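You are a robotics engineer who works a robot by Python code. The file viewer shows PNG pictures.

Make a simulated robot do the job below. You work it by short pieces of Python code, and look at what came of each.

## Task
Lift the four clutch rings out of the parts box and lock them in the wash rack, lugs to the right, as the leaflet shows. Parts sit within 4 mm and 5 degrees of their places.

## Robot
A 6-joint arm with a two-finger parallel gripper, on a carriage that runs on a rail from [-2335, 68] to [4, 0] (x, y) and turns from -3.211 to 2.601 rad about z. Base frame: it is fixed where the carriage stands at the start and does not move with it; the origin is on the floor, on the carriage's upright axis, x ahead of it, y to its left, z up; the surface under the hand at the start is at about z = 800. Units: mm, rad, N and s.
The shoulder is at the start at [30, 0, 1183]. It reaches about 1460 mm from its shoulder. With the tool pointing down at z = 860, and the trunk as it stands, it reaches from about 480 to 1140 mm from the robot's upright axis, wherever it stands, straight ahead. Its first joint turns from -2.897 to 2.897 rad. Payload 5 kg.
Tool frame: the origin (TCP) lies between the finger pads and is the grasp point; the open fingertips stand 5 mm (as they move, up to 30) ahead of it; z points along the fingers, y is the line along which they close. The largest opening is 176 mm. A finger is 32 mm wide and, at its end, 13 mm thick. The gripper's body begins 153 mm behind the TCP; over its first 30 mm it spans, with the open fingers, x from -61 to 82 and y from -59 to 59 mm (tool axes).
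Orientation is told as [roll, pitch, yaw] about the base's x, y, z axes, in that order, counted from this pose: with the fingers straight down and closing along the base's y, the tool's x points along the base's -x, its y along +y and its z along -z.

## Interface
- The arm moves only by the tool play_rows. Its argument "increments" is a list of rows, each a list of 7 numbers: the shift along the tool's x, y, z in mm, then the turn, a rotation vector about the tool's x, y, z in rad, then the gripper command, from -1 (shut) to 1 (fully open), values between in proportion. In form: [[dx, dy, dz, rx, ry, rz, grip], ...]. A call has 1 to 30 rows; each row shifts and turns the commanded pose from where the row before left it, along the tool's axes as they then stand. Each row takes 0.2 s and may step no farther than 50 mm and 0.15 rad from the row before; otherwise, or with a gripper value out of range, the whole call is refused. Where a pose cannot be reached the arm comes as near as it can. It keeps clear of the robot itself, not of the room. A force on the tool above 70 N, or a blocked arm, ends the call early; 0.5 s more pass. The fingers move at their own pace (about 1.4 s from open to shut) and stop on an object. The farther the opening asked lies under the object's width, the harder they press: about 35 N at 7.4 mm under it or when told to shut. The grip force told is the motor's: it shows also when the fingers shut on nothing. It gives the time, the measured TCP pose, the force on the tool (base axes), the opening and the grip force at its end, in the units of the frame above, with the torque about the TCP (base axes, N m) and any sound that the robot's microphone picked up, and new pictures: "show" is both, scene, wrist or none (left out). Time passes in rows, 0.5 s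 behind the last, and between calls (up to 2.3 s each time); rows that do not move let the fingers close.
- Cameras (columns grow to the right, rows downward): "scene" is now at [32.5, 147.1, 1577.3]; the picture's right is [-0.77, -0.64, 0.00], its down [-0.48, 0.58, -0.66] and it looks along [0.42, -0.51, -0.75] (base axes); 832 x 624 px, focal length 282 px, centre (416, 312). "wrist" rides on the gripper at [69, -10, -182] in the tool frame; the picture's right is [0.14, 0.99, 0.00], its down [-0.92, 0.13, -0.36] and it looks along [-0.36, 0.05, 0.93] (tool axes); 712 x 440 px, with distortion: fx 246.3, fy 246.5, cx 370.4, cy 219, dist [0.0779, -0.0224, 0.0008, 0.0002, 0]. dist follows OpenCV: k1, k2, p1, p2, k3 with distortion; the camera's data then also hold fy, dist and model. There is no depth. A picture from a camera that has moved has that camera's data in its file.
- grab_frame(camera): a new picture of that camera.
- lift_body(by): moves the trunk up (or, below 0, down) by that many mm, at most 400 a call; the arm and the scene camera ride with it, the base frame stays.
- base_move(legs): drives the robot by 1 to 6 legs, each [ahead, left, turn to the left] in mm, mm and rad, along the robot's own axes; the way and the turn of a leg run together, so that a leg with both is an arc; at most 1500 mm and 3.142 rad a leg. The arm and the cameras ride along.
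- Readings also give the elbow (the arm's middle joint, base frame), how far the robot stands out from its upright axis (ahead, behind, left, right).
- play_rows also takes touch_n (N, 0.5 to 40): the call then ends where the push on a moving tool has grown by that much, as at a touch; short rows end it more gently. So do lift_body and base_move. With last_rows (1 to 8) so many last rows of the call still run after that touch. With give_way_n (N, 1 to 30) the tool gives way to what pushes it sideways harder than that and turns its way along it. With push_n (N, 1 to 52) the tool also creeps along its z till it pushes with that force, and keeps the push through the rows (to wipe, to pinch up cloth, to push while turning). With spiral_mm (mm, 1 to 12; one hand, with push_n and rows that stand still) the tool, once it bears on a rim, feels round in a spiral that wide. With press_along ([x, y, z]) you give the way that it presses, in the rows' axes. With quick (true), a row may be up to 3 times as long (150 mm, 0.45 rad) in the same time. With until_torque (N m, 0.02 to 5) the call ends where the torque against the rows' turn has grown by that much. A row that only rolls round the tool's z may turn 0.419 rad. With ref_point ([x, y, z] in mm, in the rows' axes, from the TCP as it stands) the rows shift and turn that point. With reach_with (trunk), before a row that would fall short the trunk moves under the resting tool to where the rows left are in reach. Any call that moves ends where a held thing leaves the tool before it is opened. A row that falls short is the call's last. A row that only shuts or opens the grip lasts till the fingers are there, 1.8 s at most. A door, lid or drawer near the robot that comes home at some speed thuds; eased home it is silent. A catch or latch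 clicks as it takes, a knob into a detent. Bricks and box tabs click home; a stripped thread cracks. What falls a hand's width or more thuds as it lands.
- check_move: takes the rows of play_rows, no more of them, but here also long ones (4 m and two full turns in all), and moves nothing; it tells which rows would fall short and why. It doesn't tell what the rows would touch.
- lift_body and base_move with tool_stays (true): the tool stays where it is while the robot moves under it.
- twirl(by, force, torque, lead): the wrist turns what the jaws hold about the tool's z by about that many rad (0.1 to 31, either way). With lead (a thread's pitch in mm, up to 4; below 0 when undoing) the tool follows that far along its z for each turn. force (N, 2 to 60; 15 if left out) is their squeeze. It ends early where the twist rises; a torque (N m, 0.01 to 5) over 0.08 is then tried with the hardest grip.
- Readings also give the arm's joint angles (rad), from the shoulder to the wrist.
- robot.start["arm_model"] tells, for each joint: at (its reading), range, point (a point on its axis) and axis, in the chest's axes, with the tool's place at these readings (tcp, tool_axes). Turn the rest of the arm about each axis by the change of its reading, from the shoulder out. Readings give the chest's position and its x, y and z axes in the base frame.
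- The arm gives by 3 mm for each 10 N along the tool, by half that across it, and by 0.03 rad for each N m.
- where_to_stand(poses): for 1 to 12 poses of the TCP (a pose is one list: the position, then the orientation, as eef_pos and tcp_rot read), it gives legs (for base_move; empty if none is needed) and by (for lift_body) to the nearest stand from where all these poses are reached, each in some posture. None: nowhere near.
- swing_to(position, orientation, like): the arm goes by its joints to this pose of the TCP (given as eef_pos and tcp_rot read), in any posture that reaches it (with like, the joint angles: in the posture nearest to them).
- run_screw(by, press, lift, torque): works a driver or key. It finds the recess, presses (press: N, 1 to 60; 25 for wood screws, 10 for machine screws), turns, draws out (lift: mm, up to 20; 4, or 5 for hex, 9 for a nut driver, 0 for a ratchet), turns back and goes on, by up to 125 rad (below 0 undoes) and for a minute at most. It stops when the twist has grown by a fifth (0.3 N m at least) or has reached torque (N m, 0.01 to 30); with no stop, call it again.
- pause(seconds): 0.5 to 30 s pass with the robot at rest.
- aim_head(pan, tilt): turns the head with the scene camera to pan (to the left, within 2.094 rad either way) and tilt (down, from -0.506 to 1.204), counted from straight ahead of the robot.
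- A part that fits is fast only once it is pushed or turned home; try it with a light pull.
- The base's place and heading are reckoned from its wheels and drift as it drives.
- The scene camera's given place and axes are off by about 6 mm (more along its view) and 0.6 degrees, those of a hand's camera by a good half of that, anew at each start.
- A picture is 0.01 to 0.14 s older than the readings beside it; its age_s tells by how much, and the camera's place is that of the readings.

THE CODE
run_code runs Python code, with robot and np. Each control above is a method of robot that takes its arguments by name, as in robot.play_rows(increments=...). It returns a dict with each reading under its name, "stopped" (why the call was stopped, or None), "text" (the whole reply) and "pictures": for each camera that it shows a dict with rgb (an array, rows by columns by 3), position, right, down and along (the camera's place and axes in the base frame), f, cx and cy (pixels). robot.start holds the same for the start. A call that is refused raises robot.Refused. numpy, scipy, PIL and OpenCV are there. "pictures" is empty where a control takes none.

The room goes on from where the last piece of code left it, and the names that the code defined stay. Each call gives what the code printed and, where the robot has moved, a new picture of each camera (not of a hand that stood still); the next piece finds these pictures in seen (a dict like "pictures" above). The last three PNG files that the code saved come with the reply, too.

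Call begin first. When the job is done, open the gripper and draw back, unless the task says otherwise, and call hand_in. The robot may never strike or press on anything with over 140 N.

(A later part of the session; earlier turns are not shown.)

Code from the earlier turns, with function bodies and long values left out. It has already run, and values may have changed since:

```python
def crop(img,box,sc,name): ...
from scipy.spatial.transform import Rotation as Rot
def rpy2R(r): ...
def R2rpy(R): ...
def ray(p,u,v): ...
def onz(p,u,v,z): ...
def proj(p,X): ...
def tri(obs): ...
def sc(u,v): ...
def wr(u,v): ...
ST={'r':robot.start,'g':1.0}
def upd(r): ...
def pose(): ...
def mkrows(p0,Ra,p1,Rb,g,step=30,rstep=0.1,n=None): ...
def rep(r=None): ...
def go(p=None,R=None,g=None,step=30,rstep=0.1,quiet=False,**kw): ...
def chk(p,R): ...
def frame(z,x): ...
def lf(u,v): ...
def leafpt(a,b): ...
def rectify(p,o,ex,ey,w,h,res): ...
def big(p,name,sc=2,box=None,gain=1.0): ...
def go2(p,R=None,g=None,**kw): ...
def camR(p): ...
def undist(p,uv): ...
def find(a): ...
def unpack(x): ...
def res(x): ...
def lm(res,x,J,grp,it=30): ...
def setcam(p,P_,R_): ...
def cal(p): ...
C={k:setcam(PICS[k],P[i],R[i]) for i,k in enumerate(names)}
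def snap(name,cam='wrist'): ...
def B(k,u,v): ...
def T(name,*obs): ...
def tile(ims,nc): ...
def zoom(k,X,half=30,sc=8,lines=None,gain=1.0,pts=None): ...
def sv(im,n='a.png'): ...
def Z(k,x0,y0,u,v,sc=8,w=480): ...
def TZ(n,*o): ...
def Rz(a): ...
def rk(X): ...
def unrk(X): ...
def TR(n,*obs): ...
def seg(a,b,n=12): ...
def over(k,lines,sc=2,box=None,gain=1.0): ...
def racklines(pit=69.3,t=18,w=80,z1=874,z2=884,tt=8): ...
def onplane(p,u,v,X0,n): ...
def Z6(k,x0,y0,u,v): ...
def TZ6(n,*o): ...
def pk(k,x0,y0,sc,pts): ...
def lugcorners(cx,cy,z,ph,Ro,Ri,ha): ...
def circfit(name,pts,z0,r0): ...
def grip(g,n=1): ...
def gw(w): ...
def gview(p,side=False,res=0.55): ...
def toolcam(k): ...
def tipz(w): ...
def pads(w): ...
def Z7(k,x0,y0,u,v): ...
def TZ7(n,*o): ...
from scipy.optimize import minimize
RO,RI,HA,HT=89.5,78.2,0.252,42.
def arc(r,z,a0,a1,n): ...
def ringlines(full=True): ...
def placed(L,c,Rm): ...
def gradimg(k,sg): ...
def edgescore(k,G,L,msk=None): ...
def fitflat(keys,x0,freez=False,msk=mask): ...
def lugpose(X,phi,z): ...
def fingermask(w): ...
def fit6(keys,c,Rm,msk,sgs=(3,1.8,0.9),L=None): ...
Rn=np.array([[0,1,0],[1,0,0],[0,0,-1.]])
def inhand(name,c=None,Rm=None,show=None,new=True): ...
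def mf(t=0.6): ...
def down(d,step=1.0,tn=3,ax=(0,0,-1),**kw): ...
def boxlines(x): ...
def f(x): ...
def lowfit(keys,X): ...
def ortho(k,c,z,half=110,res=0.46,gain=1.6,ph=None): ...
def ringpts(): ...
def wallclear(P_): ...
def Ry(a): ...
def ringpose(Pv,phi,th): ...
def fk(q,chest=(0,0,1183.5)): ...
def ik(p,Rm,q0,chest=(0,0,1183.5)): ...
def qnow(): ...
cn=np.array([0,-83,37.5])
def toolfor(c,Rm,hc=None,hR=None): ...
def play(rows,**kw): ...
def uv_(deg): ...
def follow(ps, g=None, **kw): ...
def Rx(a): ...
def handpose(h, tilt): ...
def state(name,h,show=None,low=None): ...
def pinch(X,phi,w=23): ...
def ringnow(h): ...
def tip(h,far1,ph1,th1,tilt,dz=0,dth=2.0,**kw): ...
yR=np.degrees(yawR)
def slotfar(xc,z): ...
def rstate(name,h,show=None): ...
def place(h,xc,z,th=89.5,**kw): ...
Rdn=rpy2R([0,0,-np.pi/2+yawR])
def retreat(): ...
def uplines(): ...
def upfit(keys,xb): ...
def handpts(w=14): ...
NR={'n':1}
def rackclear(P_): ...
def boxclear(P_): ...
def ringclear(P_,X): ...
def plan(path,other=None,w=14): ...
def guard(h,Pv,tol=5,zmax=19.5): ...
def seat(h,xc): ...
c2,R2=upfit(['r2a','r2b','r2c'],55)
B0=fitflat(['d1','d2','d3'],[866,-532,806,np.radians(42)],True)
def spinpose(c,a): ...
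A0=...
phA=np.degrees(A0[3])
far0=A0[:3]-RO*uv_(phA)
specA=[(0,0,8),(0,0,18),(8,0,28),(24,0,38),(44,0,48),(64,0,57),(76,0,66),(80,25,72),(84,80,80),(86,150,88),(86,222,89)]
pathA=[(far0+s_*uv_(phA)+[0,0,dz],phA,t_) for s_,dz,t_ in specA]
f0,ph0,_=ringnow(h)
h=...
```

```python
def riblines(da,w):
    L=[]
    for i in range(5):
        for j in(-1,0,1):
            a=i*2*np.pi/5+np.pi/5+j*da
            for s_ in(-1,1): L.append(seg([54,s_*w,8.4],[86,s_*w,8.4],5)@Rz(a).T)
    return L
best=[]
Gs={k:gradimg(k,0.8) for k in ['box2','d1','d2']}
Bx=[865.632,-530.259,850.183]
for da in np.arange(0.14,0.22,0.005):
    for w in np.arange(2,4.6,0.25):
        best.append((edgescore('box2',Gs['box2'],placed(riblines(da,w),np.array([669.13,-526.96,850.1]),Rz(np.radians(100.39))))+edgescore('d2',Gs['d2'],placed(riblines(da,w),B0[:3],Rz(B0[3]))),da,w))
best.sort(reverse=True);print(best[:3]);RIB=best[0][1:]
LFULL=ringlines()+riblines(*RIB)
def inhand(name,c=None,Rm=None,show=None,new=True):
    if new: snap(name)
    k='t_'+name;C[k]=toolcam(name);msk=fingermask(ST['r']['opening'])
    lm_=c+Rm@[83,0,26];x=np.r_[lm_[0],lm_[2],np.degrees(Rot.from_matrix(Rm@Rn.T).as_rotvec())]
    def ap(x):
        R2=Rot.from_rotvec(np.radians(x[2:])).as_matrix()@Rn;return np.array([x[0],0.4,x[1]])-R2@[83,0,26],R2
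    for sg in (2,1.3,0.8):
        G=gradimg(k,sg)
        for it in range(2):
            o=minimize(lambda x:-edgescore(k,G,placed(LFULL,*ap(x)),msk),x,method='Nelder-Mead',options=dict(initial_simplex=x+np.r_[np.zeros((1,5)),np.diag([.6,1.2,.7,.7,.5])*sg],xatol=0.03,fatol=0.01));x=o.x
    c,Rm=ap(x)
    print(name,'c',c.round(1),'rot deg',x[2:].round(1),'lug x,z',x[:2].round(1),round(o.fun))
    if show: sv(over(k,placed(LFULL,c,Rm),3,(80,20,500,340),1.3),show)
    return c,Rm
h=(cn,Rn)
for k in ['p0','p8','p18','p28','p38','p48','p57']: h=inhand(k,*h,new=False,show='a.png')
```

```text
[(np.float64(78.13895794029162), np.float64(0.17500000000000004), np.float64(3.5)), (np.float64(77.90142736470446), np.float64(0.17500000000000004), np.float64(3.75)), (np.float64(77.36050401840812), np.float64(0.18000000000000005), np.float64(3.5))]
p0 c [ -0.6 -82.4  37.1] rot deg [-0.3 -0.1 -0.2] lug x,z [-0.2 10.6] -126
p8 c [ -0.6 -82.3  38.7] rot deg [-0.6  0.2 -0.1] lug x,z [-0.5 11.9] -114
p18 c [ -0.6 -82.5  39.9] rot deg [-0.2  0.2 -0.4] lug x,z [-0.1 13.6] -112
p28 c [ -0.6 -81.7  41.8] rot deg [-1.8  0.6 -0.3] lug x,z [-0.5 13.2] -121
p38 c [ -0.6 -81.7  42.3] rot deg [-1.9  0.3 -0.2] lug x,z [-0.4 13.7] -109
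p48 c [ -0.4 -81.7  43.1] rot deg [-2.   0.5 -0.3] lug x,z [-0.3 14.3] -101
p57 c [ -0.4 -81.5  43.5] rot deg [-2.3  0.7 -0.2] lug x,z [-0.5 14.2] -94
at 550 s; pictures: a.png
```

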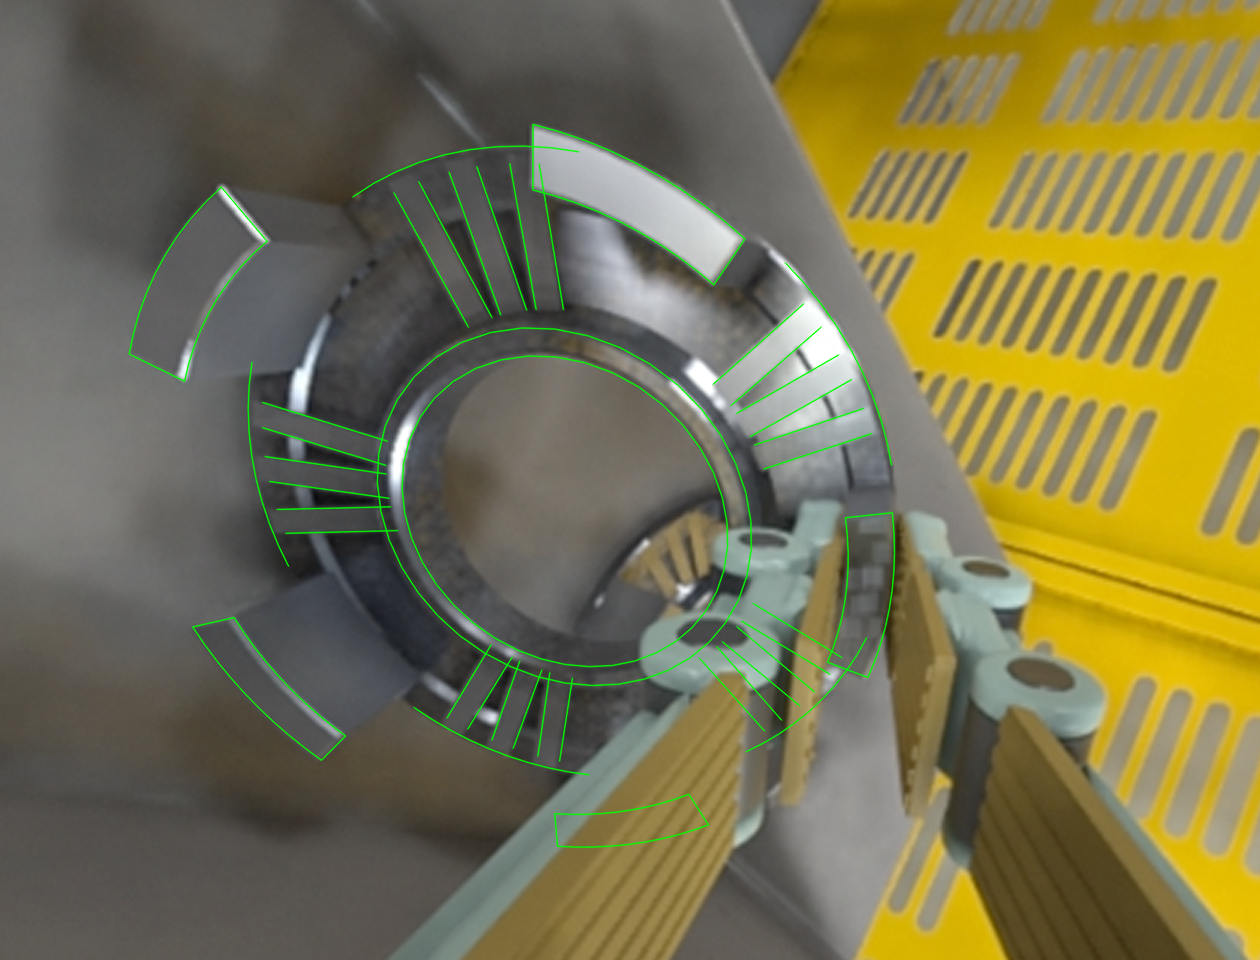

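```python
for s_,zz,th,tl,dz in [(76,0,65,-2,0),(82,28,72,-2.3,1),(85,85,81,-2,0)]:
    Pv=f0+s_*uv_(ph0)+[0,0,zz]
    tip(h,Pv,ph0,th,tl,dz=dz,dth=1)
    h=state('p%d'%th,h,show='a.png');guard(h,Pv,tol=10,zmax=18)
tip(h,f0+86*uv_(ph0)+[0,0,222],ph0,88,-1.8)
tip(h,slotfar(-34.6,1028),yR,89.5,-1.2)
h=rstate('p10',h,show='a.png')
```

```text
p65 c [ -0.3 -81.6  43.2] rot deg [-2.1  0.6 -0.1] lug x,z [-0.4 14.2] -99
   th 64.4 phi 35.8 side -0.1 far [ 664.5 -531.9  805.7]  wall 34 F [ -0.49  -0.64 -12.84] Ft [ -0.2 -11.7   5.3] Tt [ 0.29  0.1  -0.05] op 13.6
p72 c [ -0.4 -81.5  43.9] rot deg [-2.2  0.7 -0.1] lug x,z [-0.6 14.7] -91
   th 72.3 phi 35.9 side 0.2 far [ 670.  -526.5  839.1]  wall 44 F [  0.24  -0.14 -19.64] Ft [ -0.3 -18.4   6.8] Tt [ 0.11 -0.04 -0.  ] op 13.6
p81 c [ -0.4 -81.6  43.5] rot deg [-2.1  0.6 -0.2] lug x,z [-0.4 14.6] -97
   th 81.2 phi 35.6 side -0.1 far [ 673.6 -525.1  891.4]  wall 56 F [ -0.21  -0.24 -19.75] Ft [ -0.1 -19.5   3.4] Tt [0.34 0.02 0.07] op 13.6
p10 c [ -0.7 -82.2  41.8] rot deg [-0.8  0.4 -0.1] lug x,z [-0.7 14.7] -108
   th 89.2 phi -1.7 side 0.2 far [ 286.4 -589.  1026.5]  wall 117 F [ -0.02  -0.07 -19.4 ] Ft [ -0.2 -19.4   0.5] Tt [ 0.63  0.04 -0.03] op 13.6
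   rack: centre [ -14.3    0.8 1116. ] bottom [ -15.6    1.  1026.5] rot [ 0.2  0.8 -0.2] tool pitch -1.6
at 583 s; pictures: scene, wrist, a.png
```

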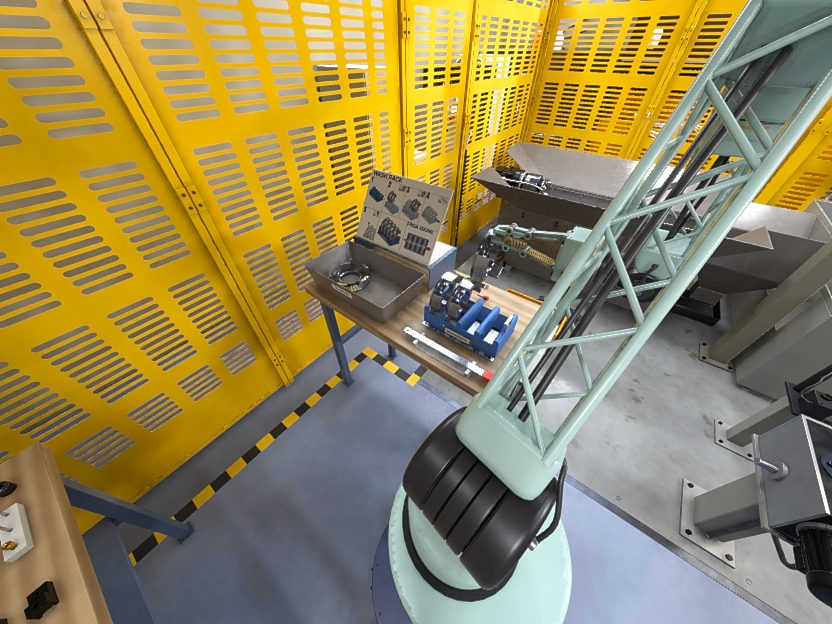

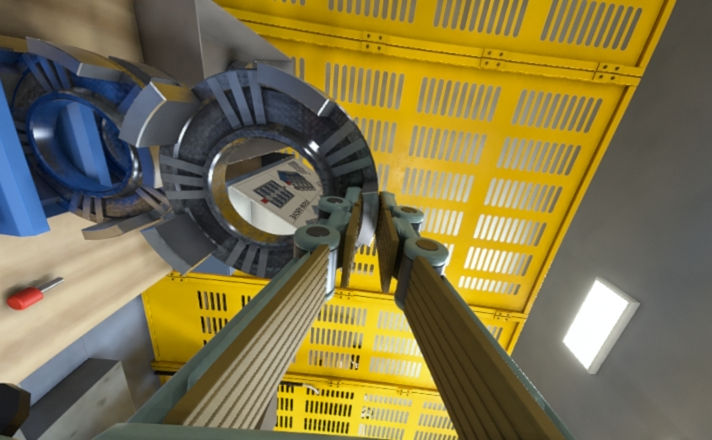

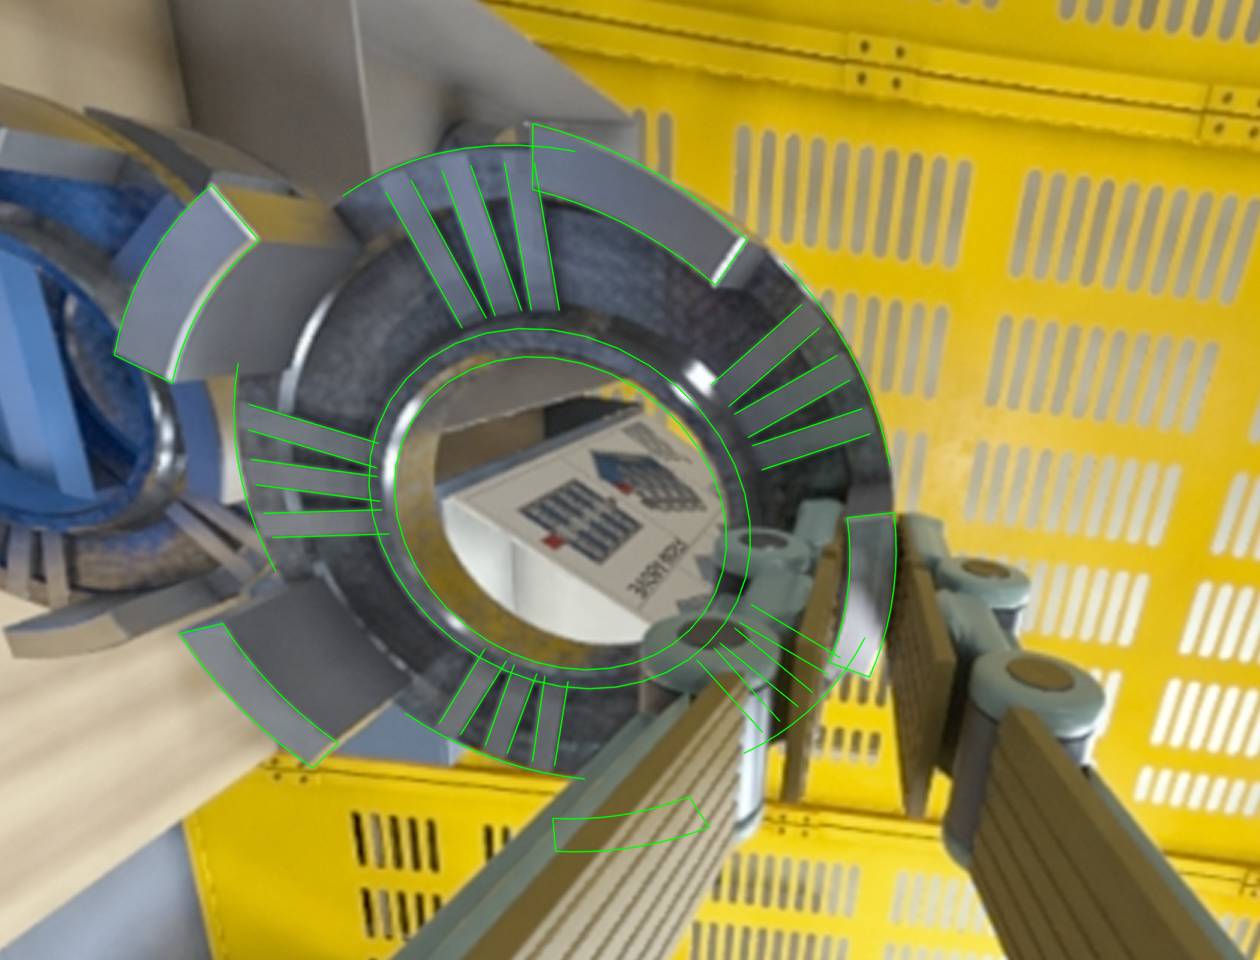

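```python
h=seat(h,-34.6+0.8)
grip(gw(27),1);mf();retreat();NR['n']=3
go2(rk([-50,-45,1065]),Rdn,g=1);snap('r3a')
go2(rk([0,-45,1065]),Rdn);snap('r3b')
go2(rk([50,-45,1065]),Rdn);snap('r3c')
c3,R3=upfit(['r3a','r3b','r3c'],-15)
sv(tile([zoom(k,rk([0,0,950]),90,4,placed(uplines(),c3,R3)+placed(uplines(),c2,R2),1.2) for k in ['r3a','r3b']],2))
```

```text
q1 c [ -0.7 -82.4  41.8] rot deg [-0.5  0.8 -0.1] lug x,z [-0.9 15.1] -103
   th 89.4 phi -1.2 side -0.0 far [ 289.2 -590.9  904.6]  wall -298 F [  0.13   0.25 -19.82] Ft [  0.2 -19.8   0.5] Tt [ 0.56 -0.   -0.01] op 13.6
   rack: centre [-11.8  -0.8 994. ] bottom [-12.7  -0.8 904.6] rot [-0.   0.6  0.3] tool pitch -1.1
q2 c [ -0.6 -82.3  41.6] rot deg [-0.7  0.6 -0.1] lug x,z [-0.8 14.6] -106
   th 89.6 phi -1.4 side -0.0 far [ 288.2 -590.6  895.7]  wall -301 F [ -0.04   0.13 -19.53] Ft [  0.1 -19.5   0.3] Tt [ 0.6  -0.   -0.03] op 13.6
   rack: centre [-13.   -0.4 985.2] bottom [-13.7  -0.5 895.7] rot [-0.   0.4  0.1] tool pitch -1.1
mean F [0.42, -0.36, -19.58] T [0.04, 0.53, 0.03] pos [250.6, -587.4, 999.9] rot [1.55, 0.0, -1.615] op 13.6 gf 34.1
[-11.552   0.321 916.758]
pos [250.5, -586.8, 991.1] rot [1.555, 0.0, -1.614] F [0.4, 0.0, -15.6] T [-0.04, 0.4, 0.04] op 13.6 gf 34.5 stopped in row 17: the force o
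mean F [0.09, -1.56, -15.62] T [-0.14, 0.39, 0.0] pos [250.7, -586.6, 991.1] rot [1.553, -0.002, -1.616] op 13.6 gf 34.8
pos [250.0, -586.5, 990.9] rot [1.557, -0.002, -1.618] F [1.4, -3.3, -9.8] T [-0.08, 0.21, -0.14] op 13.6 gf 34.6 
mean F [-0.07, -2.79, -8.73] T [0.02, 0.2, -0.05] pos [247.4, -586.7, 990.9] rot [1.563, -0.001, -1.619] op 13.6 gf 34.8
pos [247.5, -586.7, 990.8] rot [1.563, -0.001, -1.619] F [-2.0, -3.0, 1.3] T [-0.07, 0.2, -0.08] op 13.6 gf 34.8 
mean F [-2.04, -2.64, 0.18] T [0.0, 0.16, -0.04] pos [247.6, -586.7, 990.8] rot [1.564, -0.001, -1.619] op 13.6 gf 34.3
centre by hand [-13.417   0.676 908.225]
mean F [-1.34, 0.47, -0.24] T [0.01, 0.0, 0.04] pos [248.9, -588.2, 991.0] rot [1.548, 0.0, -1.615] op 27.3 gf 0.3
pos [251.3, -634.1, 1064.9] rot [0.0, -0.001, -1.59] F [-0.8, 0.2, 0.2] op 175.7 q [1.236, 0.483, 0.0, 1.983, 0.0, 0.674, 0.354] None
pos [299.6, -636.1, 1065.4] rot [0.0, 0.003, -1.599] F [-0.4, -0.8, 0.6] op 175.7 q [1.171, 0.506, 0.0, 1.937, 0.005, 0.7, 0.424] None
pos [351.6, -634.0, 1065.3] rot [0.007, 0.001, -1.599] F [0.1, 0.7, 0.4] op 176.1 q [1.107, 0.527, 0.0, 1.892, 0.01, 0.719, 0.485] None
centre(base face) [-16.2   0.6 907.8] rot [ 0.5 -0.7 -1.1] -149
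at 619 s; pictures: scene, wrist, a.png
```

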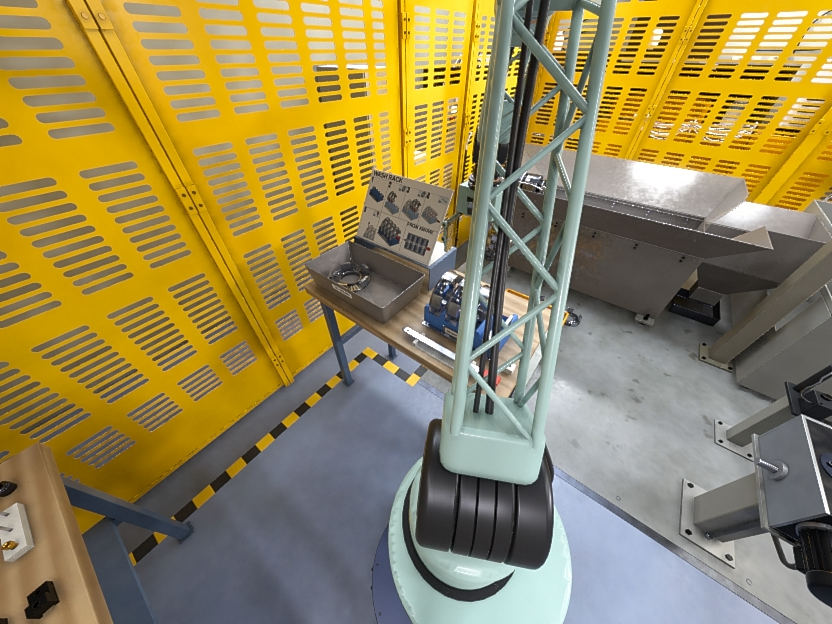

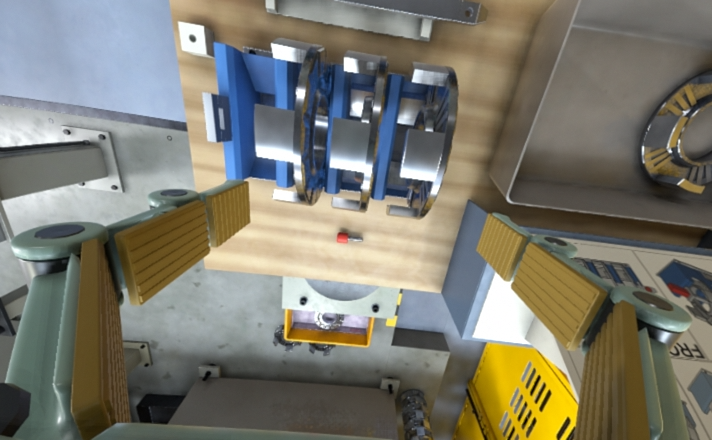

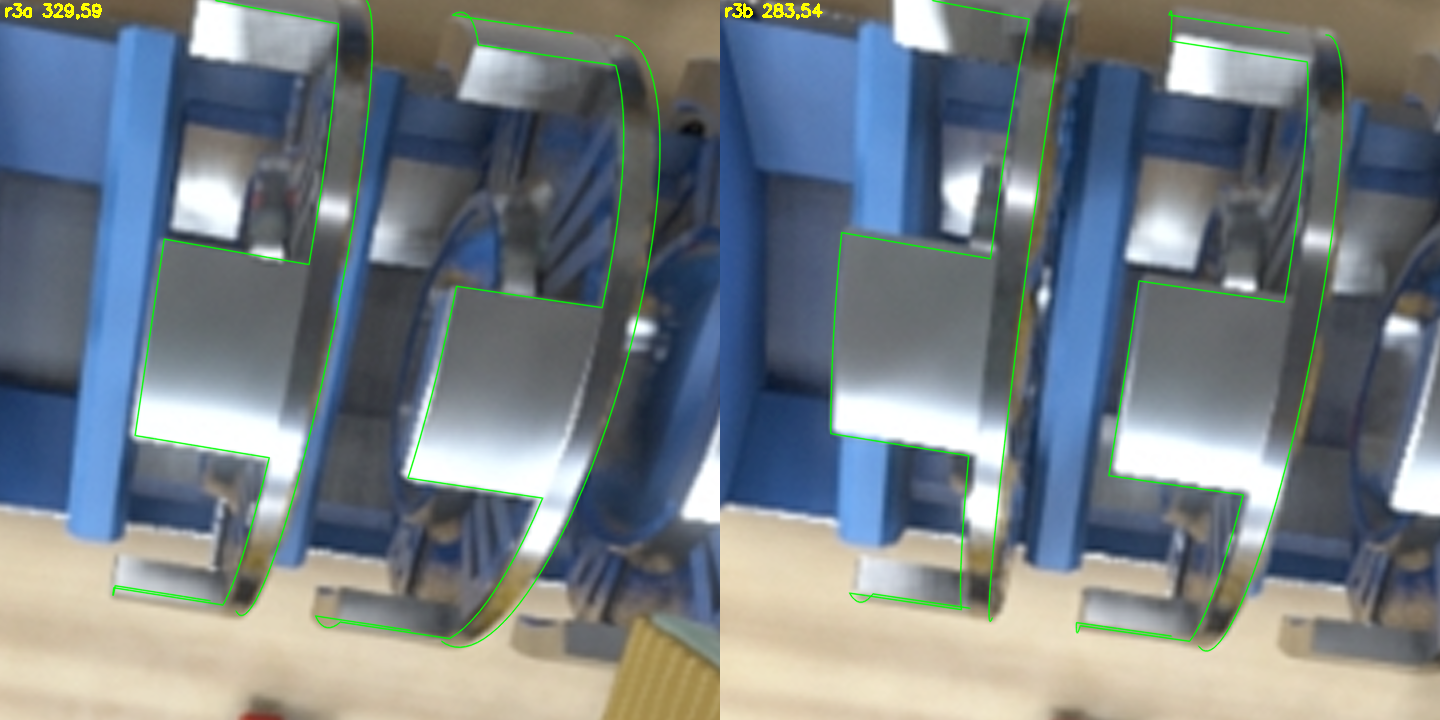

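```python
B0[2]=806.3
cB=np.array([852,-533,806.3]);phB=15;fB=cB-RO*uv_(phB)
plan([(B0[:3]-RO*uv_(41.3),41.3,0)],None,22)
plan([(B0[:3]+(cB-B0[:3])*w-RO*uv_(41.3+(phB-41.3)*w),41.3+(phB-41.3)*w,0) for w in (.33,.66,1)],None,14)
plan([(fB+s_*uv_(phB)+[0,0,dz],phB,t_) for s_,dz,t_ in [(0,0,10),(0,0,20),(0,0,30),(0,0,40),(0,0,50),(0,0,60),(0,0,66),(6,28,72),(10,85,81),(10,222,88)]]+[(slotfar(-103.8,1028),yR,90)])
go([520,-580,1090],Rdn,quiet=True);go([800,-530,1010],Rdn,quiet=True)
ag=pinch(B0,41,22)
h=state('p0',(cn,Rn),show='a.png')
```

```text
th 0 ring: box 10 other 999 rack 347 | hand: box 13 other 999 rack 404 q [ 0.49  1.14  1.05 -0.    0.95  0.36]
th 0 ring: box 12 other 999 rack 342 | hand: box 12 other 999 rack 411 q [ 0.5   1.15  1.02 -0.    0.97  0.51]
th 0 ring: box 12 other 999 rack 337 | hand: box 10 other 999 rack 419 q [ 0.51  1.17  0.99 -0.    0.99  0.65]
th 0 ring: box 12 other 999 rack 332 | hand: box 11 other 999 rack 427 q [ 0.52  1.17  0.97 -0.    1.    0.79]
th 10 ring: box 15 other 999 rack 325 | hand: box 28 other 999 rack 394 q [0.56 1.07 1.16 0.18 0.8  0.63]
th 20 ring: box 16 other 999 rack 318 | hand: box 46 other 999 rack 351 q [0.62 0.99 1.33 0.45 0.65 0.35]
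th 30 ring: box 17 other 999 rack 311 | hand: box 69 other 999 rack 299 q [ 0.68  0.94  1.46  0.84  0.58 -0.05]
th 40 ring: box 18 other 999 rack 305 | hand: box 93 other 999 rack 240 q [ 0.74  0.91  1.58  1.23  0.61 -0.47]
th 50 ring: box 17 other 999 rack 299 | hand: box 104 other 999 rack 176 q [ 0.81  0.9   1.68  1.52  0.74 -0.8 ]
th 60 ring: box 15 other 999 rack 294 | hand: box 88 other 999 rack 110 q [ 0.88  0.92  1.74  1.69  0.92 -1.02]
th 66 ring: box 14 other 999 rack 291 | hand: box 75 other 999 rack 70 q [ 0.92  0.95  1.77  1.75  1.03 -1.12]
th 72 ring: box 20 other 999 rack 293 | hand: box 88 other 999 rack 59 q [ 0.95  0.94  1.8   1.78  1.14 -1.16]
th 81 ring: box 34 other 999 rack 291 | hand: box 120 other 999 rack 58 q [ 0.99  0.93  1.83  1.81  1.31 -1.19]
th 88 ring: box 140 other 999 rack 299 | hand: box 236 other 999 rack 152 q [ 1.03  0.79  1.85  1.81  1.41 -1.09]
th 90 ring: box 346 other 999 rack 38 | hand: box 431 other 999 rack 184 q [ 1.87  0.71  2.21  1.3   1.63 -1.35]
pos [929.0, -480.1, 884.7] rot [-0.002, 0.003, -0.846] F [-0.5, 0.2, -0.1] op 21.5 q [0.489, 1.103, 0.0, 1.045, -0.002, 0.993, 0.356] None
pos [930.7, -477.5, 841.9] rot [-0.003, 0.001, -0.842] F [-0.1, 0.5, 0.0] T [0.03, 0.0, -0.01] op 21.5 gf 0.0 stopped in row 5: the force on
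pos [930.7, -477.6, 841.9] rot [-0.003, 0.001, -0.842] F [0.4, -0.9, 0.6] T [0.0, 0.02, -0.03] op 21.5 gf 0.0 
p0 c [ -0.6 -82.5  37.3] rot deg [-0.3 -0.6 -0.1] lug x,z [-0.2 10.9] -115
   th 0.1 phi 41.6 side -0.5 far [ 801.3 -592.2  806.2]  wall 10 F [-0.3   0.53  1.17] Ft [ 0.6  0.1 -1.2] Tt [0.02 0.11 0.07] op 14.2
at 635 s; pictures: scene, wrist, a.png
```

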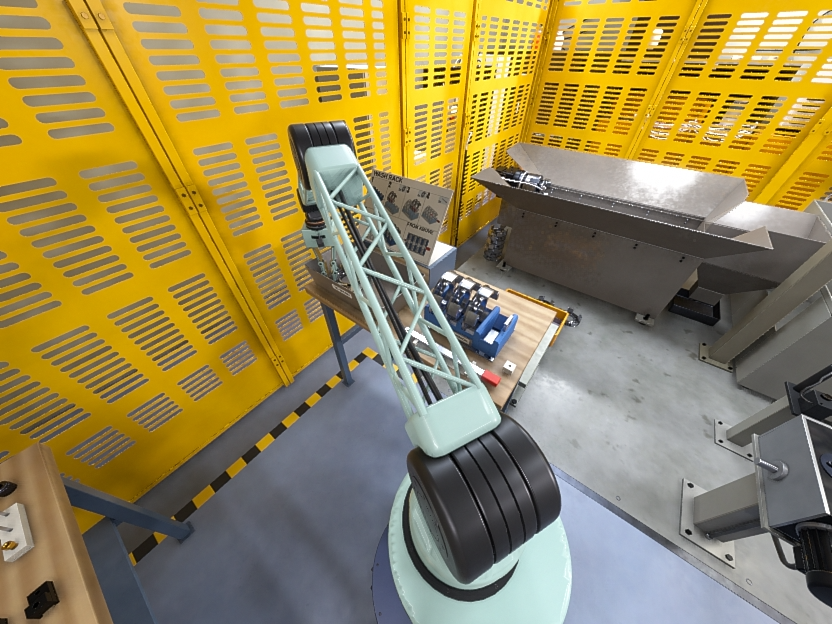

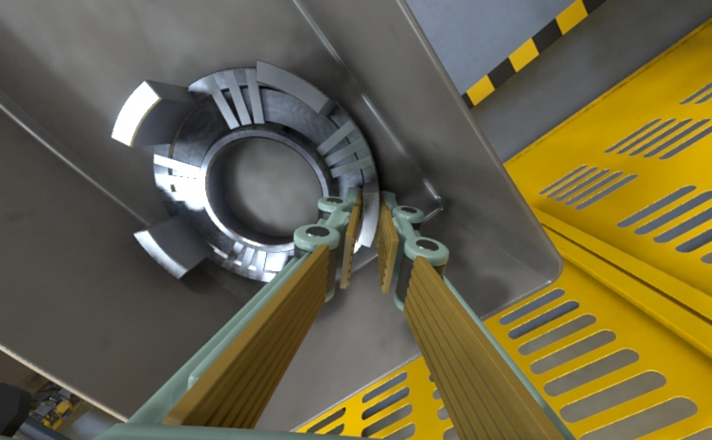

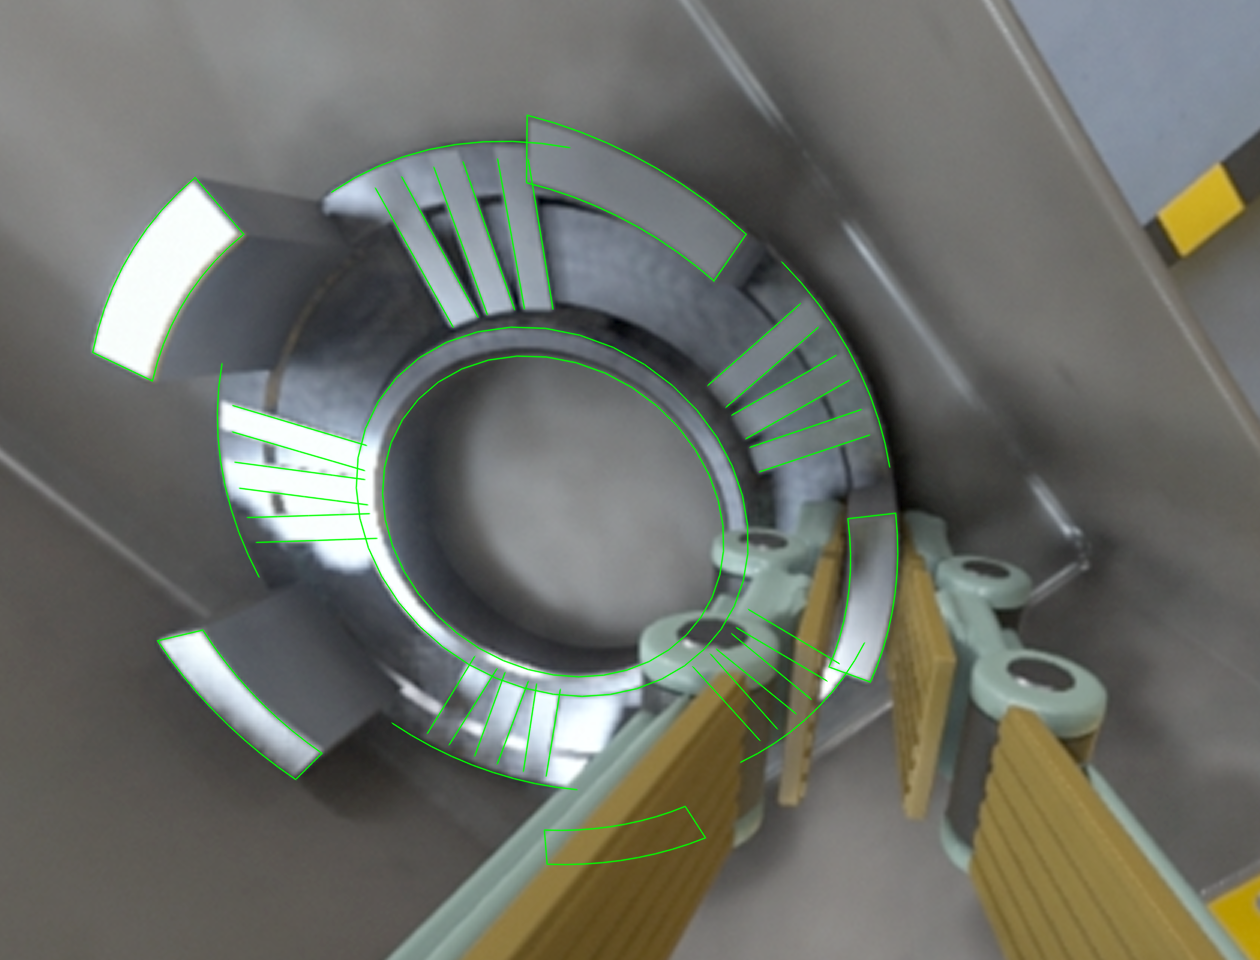

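```python
p0,Ra=pose();c0=p0+Ra@h[0];ps=[]
for w in np.linspace(0,1,25):
    Rw=Rz(np.radians(-27)*w);c=c0+np.r_[(cB-c0)[:2],0]*w;ps.append((c+Rw@(p0-c0),Rw@Ra))
follow(ps,touch_n=20);h=state('s1',h)
grip(gw(21),2);down(5,1,3);down(0.6,1,None,ax=(0,0,1));grip(gw(14),2);grip(-1,3)
h=state('p0',h)
f0,ph0,_=ringnow(h);f0[2]=806.3
for s_,th,tl,dz in [(0,9,-1.5,3),(0,20,-1.5,0),(0,30,-1.5,0),(0,40,-1.5,0),(0,50,-1.5,0),(0,59,-1.7,0),(0,67,-2,0.5)]:
    Pv=f0+s_*uv_(ph0)
    tip(h,Pv,ph0,th,tl,dz=dz,dth=1)
    h=state('p%d'%th,h,show='a.png');guard(h,Pv,tol=8,zmax=17.5)
```

```text
s1 c [ -4.6 -82.5  37.7] rot deg [-0.  -0.8 -2.9] lug x,z [-0.1 11.7] -115
   th -0.0 phi 18.0 side -0.5 far [ 768.4 -565.2  805.4]  wall 8 F [ 2.32 -0.42  0.1 ] Ft [-1.   2.1 -0.1] Tt [-0.01 -0.04 -0.41] op 14.3
pos [933.0, -511.5, 842.3] rot [-0.001, 0.004, -1.315] F [-0.1, 0.6, 0.7] T [0.03, 0.0, 0.03] op 21.0 gf 0.0 stopped in row 3: the force on
pos [933.0, -511.5, 842.3] rot [0.001, 0.004, -1.315] F [1.3, 0.7, 0.4] T [0.0, -0.01, 0.01] op 21.0 gf 0.0 
p0 c [ -4.6 -82.4  36.3] rot deg [-0.1 -0.8 -2.7] lug x,z [-0.2 10.2] -113
   th 0.0 phi 18.0 side -0.5 far [ 769.7 -565.1  806.1]  wall 8 F [ 0.55 -0.16  0.29] Ft [-0.3  0.5 -0.3] Tt [ 0.  -0.  -0.3] op 14.1
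p9 c [ -2.9 -81.9  38.4] rot deg [-1.3  0.5 -1.9] lug x,z [-0.3 10.4] -117
   th 8.9 phi 17.5 side 0.9 far [ 770.  -563.3  806.6]  wall 11 F [  1.9   -1.76 -10.09] Ft [-2.3  0.  10.2] Tt [-0.02 -0.2  -0.39] op 14.1
p20 c [ -1.2 -82.1  38.3] rot deg [-1.   2.7 -1.1] lug x,z [-0.8 10.9] -117
   th 19.1 phi 17.5 side 2.3 far [ 766.2 -561.6  806.3]  wall 13 F [ 1.56 -1.58 -9.79] Ft [-2.  -2.   9.6] Tt [ 0.09 -0.08 -0.4 ] op 14.1
p30 c [  0.7 -81.6  41.3] rot deg [-2.1  4.7 -0.2] lug x,z [-1.3 12.4] -103
   th 30.6 phi 17.7 side 2.8 far [ 769.1 -559.9  807.4]  wall 15 F [ -1.05   0.02 -11.52] Ft [ 0.5 -6.4  9.6] Tt [ 0.26  0.14 -0.04] op 13.7
p40 c [  1.1 -82.1  41.5] rot deg [-1.   3.6  0.5] lug x,z [-1.3 14.1] -100
   th 39.7 phi 16.4 side -0.2 far [ 769.2 -562.3  806.5]  wall 13 F [ 0.79  3.17 -8.17] Ft [ 3.3 -3.8  7.2] Tt [0.1  0.14 0.49] op 14.1
p50 c [  1.  -82.3  42.3] rot deg [-0.7  2.7  0.5] lug x,z [-0.9 15.3] -91
   th 49.0 phi 17.6 side -0.2 far [ 769.7 -565.   806.6]  wall 11 F [ 0.82  2.88 -8.53] Ft [ 2.9 -5.2  6.8] Tt [0.1  0.11 0.42] op 14.1
p59 c [  1.1 -81.9  42.2] rot deg [-1.4  2.7  0.7] lug x,z [-1.2 14.2] -96
   th 59.0 phi 17.9 side 0.0 far [ 767.6 -565.   806.8]  wall 8 F [ 1.08  3.13 -5.19] Ft [ 2.9 -3.3  4.3] Tt [0.08 0.11 0.41] op 14.1
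p67 c [  1.  -81.9  42.4] rot deg [-1.4  2.3  0.6] lug x,z [-0.9 14.3] -96
   th 66.2 phi 17.4 side -0.3 far [ 766.5 -565.3  805.6]  wall 5 F [-0.24  1.84 -9.16] Ft [ 2.1 -8.1  4.1] Tt [0.13 0.14 0.34] op 14.1
at 666 s; pictures: scene, wrist, a.png
```

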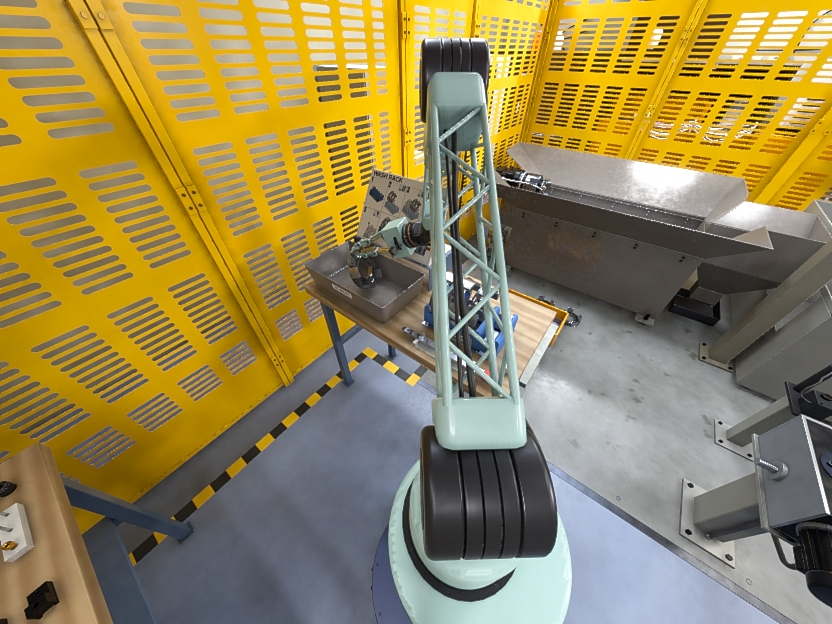

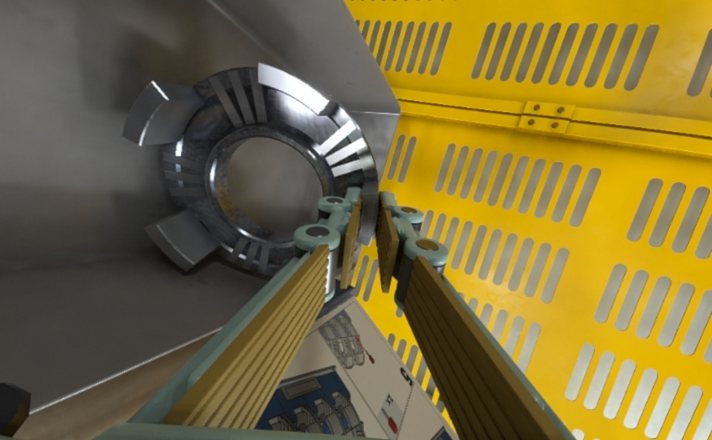

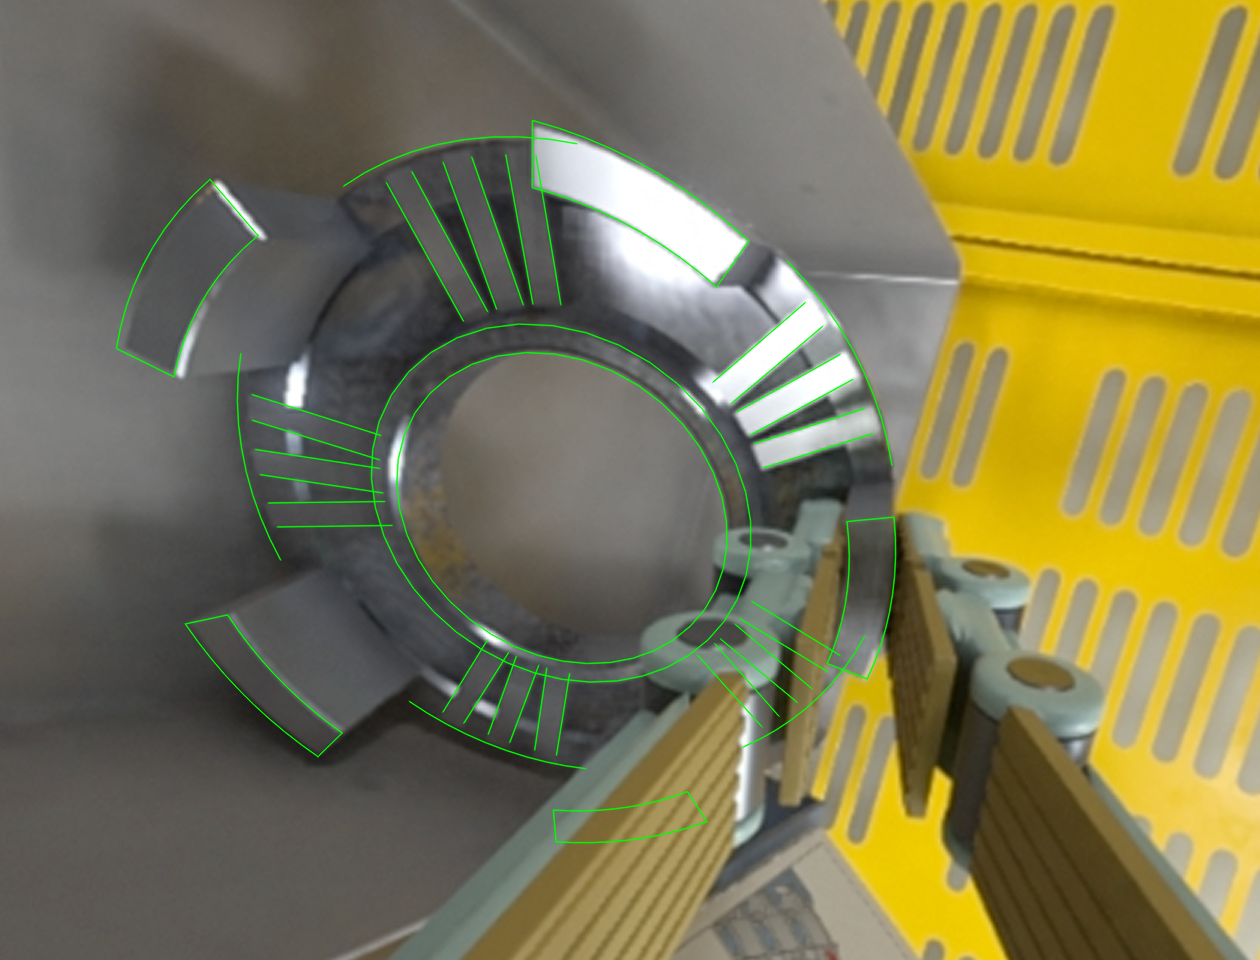

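```python
for off,th,tl,dz in [([6,12,28],73,-2.2,2),([10,16,88],81,-2,0)]:
    Pv=f0+off
    tip(h,Pv,ph0,th,tl,dz=dz,dth=1)
    h=state('p%d'%th,h,show='a.png');guard(h,Pv,tol=12,zmax=18.5)
tip(h,f0+[10,16,224],ph0,88,-1.8)
tip(h,slotfar(-103.8,1030),yR,89.5,-1.2)
h=rstate('p10',h,show='a.png')
```

```text
p73 c [ -0.1 -81.4  44.6] rot deg [-2.5  1.9  0. ] lug x,z [-1.  14.9] -92
   th 73.5 phi 18.0 side -1.4 far [ 779.  -558.5  837.8]  wall 18 F [ -0.45  -0.35 -19.74] Ft [  0.5 -18.8   5.9] Tt [ 0.04 -0.08 -0.08] op 13.6
p81 c [ -0.2 -81.5  44.3] rot deg [-2.2  1.4 -0. ] lug x,z [-0.9 15.1] -86
   th 81.2 phi 17.8 side 0.1 far [ 779.9 -546.4  896.2]  wall 42 F [ -0.33  -0.22 -19.7 ] Ft [ -0.1 -19.4   3.4] Tt [ 0.33 -0.06 -0.07] op 13.6
p10 c [ -0.2 -82.8  40.1] rot deg [ 0.5  1.3 -0.3] lug x,z [-0.3 14.9] -96
   th 88.3 phi -1.2 side -0.3 far [ 215.2 -590.  1026.7]  wall 117 F [ -0.14   0.43 -19.7 ] Ft [  0.4 -19.7   0.3] Tt [ 0.58 -0.01  0.02] op 13.6
   rack: centre [ -84.    -1.3 1116.2] bottom [ -86.7   -1.8 1026.7] rot [-0.3  1.7  0.3] tool pitch -1.2
at 705 s; pictures: scene, wrist, a.png
```

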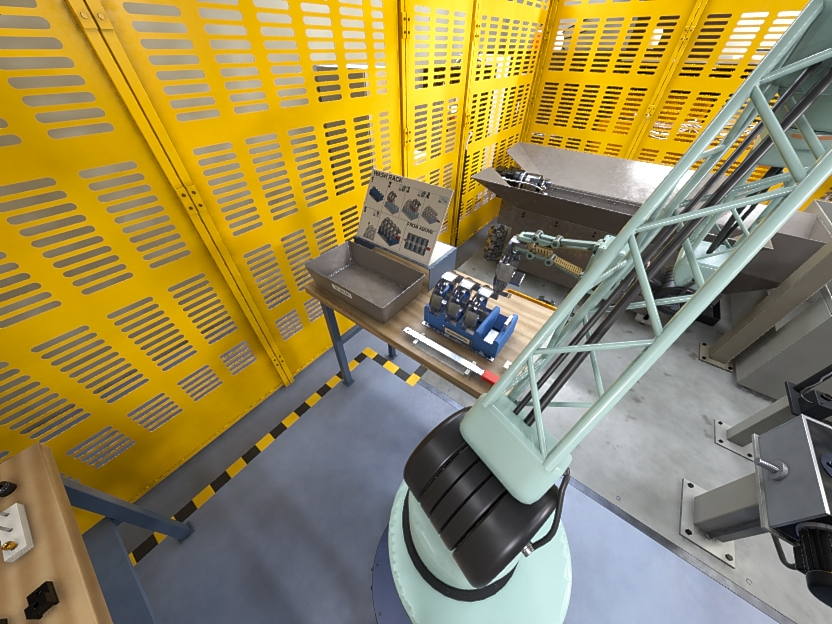

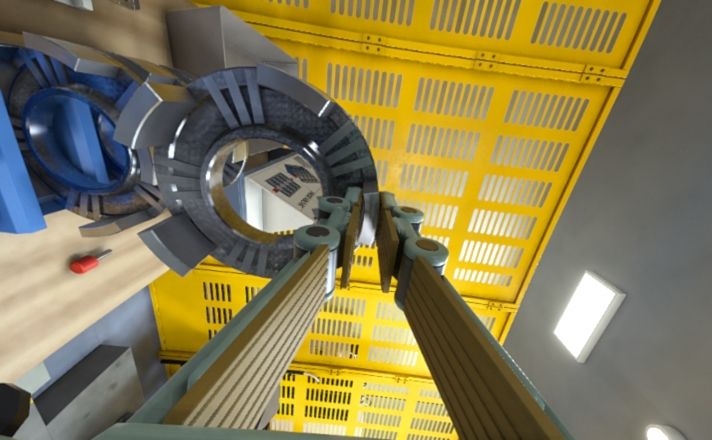

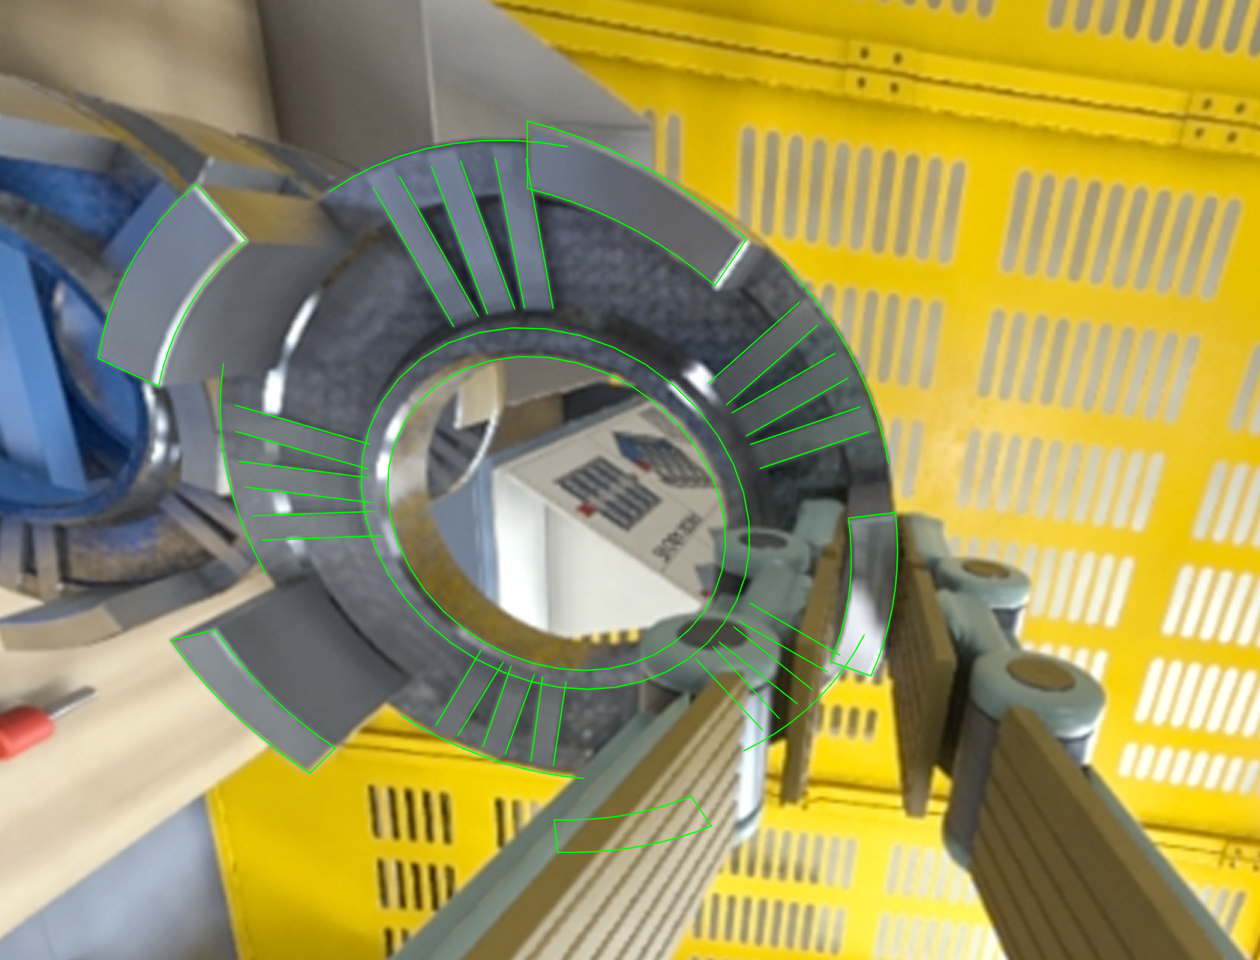

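```python
h=seat(h,-103.8+1.0)
grip(gw(27),1);mf();retreat();NR['n']=4
ks=[]
for i,xx in enumerate([-130,-75,-20,40,100,150]):
    go2(rk([xx,-55,1075]),Rdn,g=1);snap('r4_%d'%i);ks.append('r4_%d'%i)
fits=[upfit(kk,xb) for kk,xb in [(ks[3:6],123),(ks[2:5],54),(ks[1:4],-15),(ks[0:3],-84)]]
LL=sum([placed(uplines(),*f_) for f_ in fits],[])
sv(over(ks[2],LL,4,(200,0,560,240),1.2))
```

```text
q1 c [ -0.4 -83.2  40.4] rot deg [1.4 1.8 0. ] lug x,z [-1.2 16.5] -96
   th 88.2 phi -1.1 side 0.7 far [ 216.6 -587.9  906.3]  wall -338 F [  0.19   0.14 -19.85] Ft [ -0.1 -19.8   0.3] Tt [ 0.59 -0.04 -0.02] op 13.6
   rack: centre [-82.7  -0.7 995.8] bottom [-85.3   0.3 906.3] rot [0.7 1.7 0.4] tool pitch -0.3
q2 c [ -0.5 -83.6  39.5] rot deg [2.3 1.6 0. ] lug x,z [-1.3 16.8] -96
   th 88.8 phi -1.6 side -0.1 far [ 219.2 -587.2  893.6]  wall -370 F [  0.35  -0.14 -19.73] Ft [ -0.1 -19.7  -0. ] Tt [0.61 0.   0.02] op 13.6
   rack: centre [-80.9   1.2 983.1] bottom [-82.8   1.1 893.6] rot [-0.1  1.2 -0.1] tool pitch 1.1
mean F [-0.33, 0.38, -19.64] T [0.0, 0.62, -0.01] pos [178.6, -584.6, 1001.7] rot [1.606, -0.001, -1.625] op 13.6 gf 26.2
[-81.013   0.852 919.584]
pos [177.8, -585.3, 989.5] rot [1.613, -0.001, -1.628] F [-0.3, -2.0, -14.1] T [0.01, 0.54, -0.1] op 13.6 gf 27.2 stopped in row 20: the force o
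mean F [-0.55, -1.01, -15.25] T [0.06, 0.49, -0.03] pos [177.7, -585.3, 989.5] rot [1.612, -0.002, -1.629] op 13.6 gf 26.6
pos [177.5, -585.3, 989.3] rot [1.614, -0.002, -1.627] F [-2.8, -2.1, -1.9] T [-0.05, 0.31, 0.16] op 13.6 gf 27.6 
mean F [-2.37, -2.01, -1.71] T [-0.19, 0.28, -0.27] pos [177.3, -585.3, 989.3] rot [1.615, -0.001, -1.627] op 13.6 gf 26.9
centre by hand [-81.561   0.012 907.57 ]
mean F [-0.17, -0.4, -0.24] T [0.01, -0.03, -0.04] pos [179.6, -587.0, 989.4] rot [1.607, 0.002, -1.627] op 27.2 gf 0.1
pos [169.8, -641.0, 1075.4] rot [-0.005, 0.002, -1.587] F [0.5, 0.9, -0.4] op 176.2 q [1.356, 0.456, 0.0, 2.007, -0.003, 0.679, 0.234] None
pos [226.2, -644.1, 1076.7] rot [0.011, -0.006, -1.6] F [0.3, -0.7, 0.6] op 176.2 q [1.281, 0.469, 0.0, 1.976, 0.014, 0.688, 0.309] None
pos [280.3, -643.7, 1073.7] rot [0.007, 0.004, -1.592] F [0.2, 0.6, 0.4] op 176.2 q [1.204, 0.497, 0.0, 1.927, 0.014, 0.719, 0.379] None
pos [340.6, -647.5, 1074.4] rot [0.004, 0.003, -1.603] F [-0.3, -0.6, -0.6] op 176.2 q [1.126, 0.527, 0.0, 1.868, 0.005, 0.747, 0.473] None
pos [399.8, -647.7, 1075.9] rot [0.004, -0.004, -1.594] F [-0.2, -0.1, 1.4] op 176.2 q [1.052, 0.557, 0.0, 1.806, 0.002, 0.773, 0.539] None
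pos [451.3, -650.5, 1076.4] rot [0.006, 0.002, -1.593] F [0.5, -0.2, -0.4] op 176.2 q [0.998, 0.592, 0.0, 1.73, 0.007, 0.819, 0.592] None
centre(base face) [123.6   0.8 908.6] rot [ 0.6 -1.8  0.2] -154
centre(base face) [ 53.7   0.8 910.8] rot [ 0.8 -2.2 -0.3] -160
centre(base face) [-15.1   1.4 908.9] rot [ 0.9 -1.8 -0.6] -160
centre(base face) [-81.6   1.  907.7] rot [ 0.6 -0.1 -0.2] -149
at 744 s; pictures: scene, wrist, a.png
```

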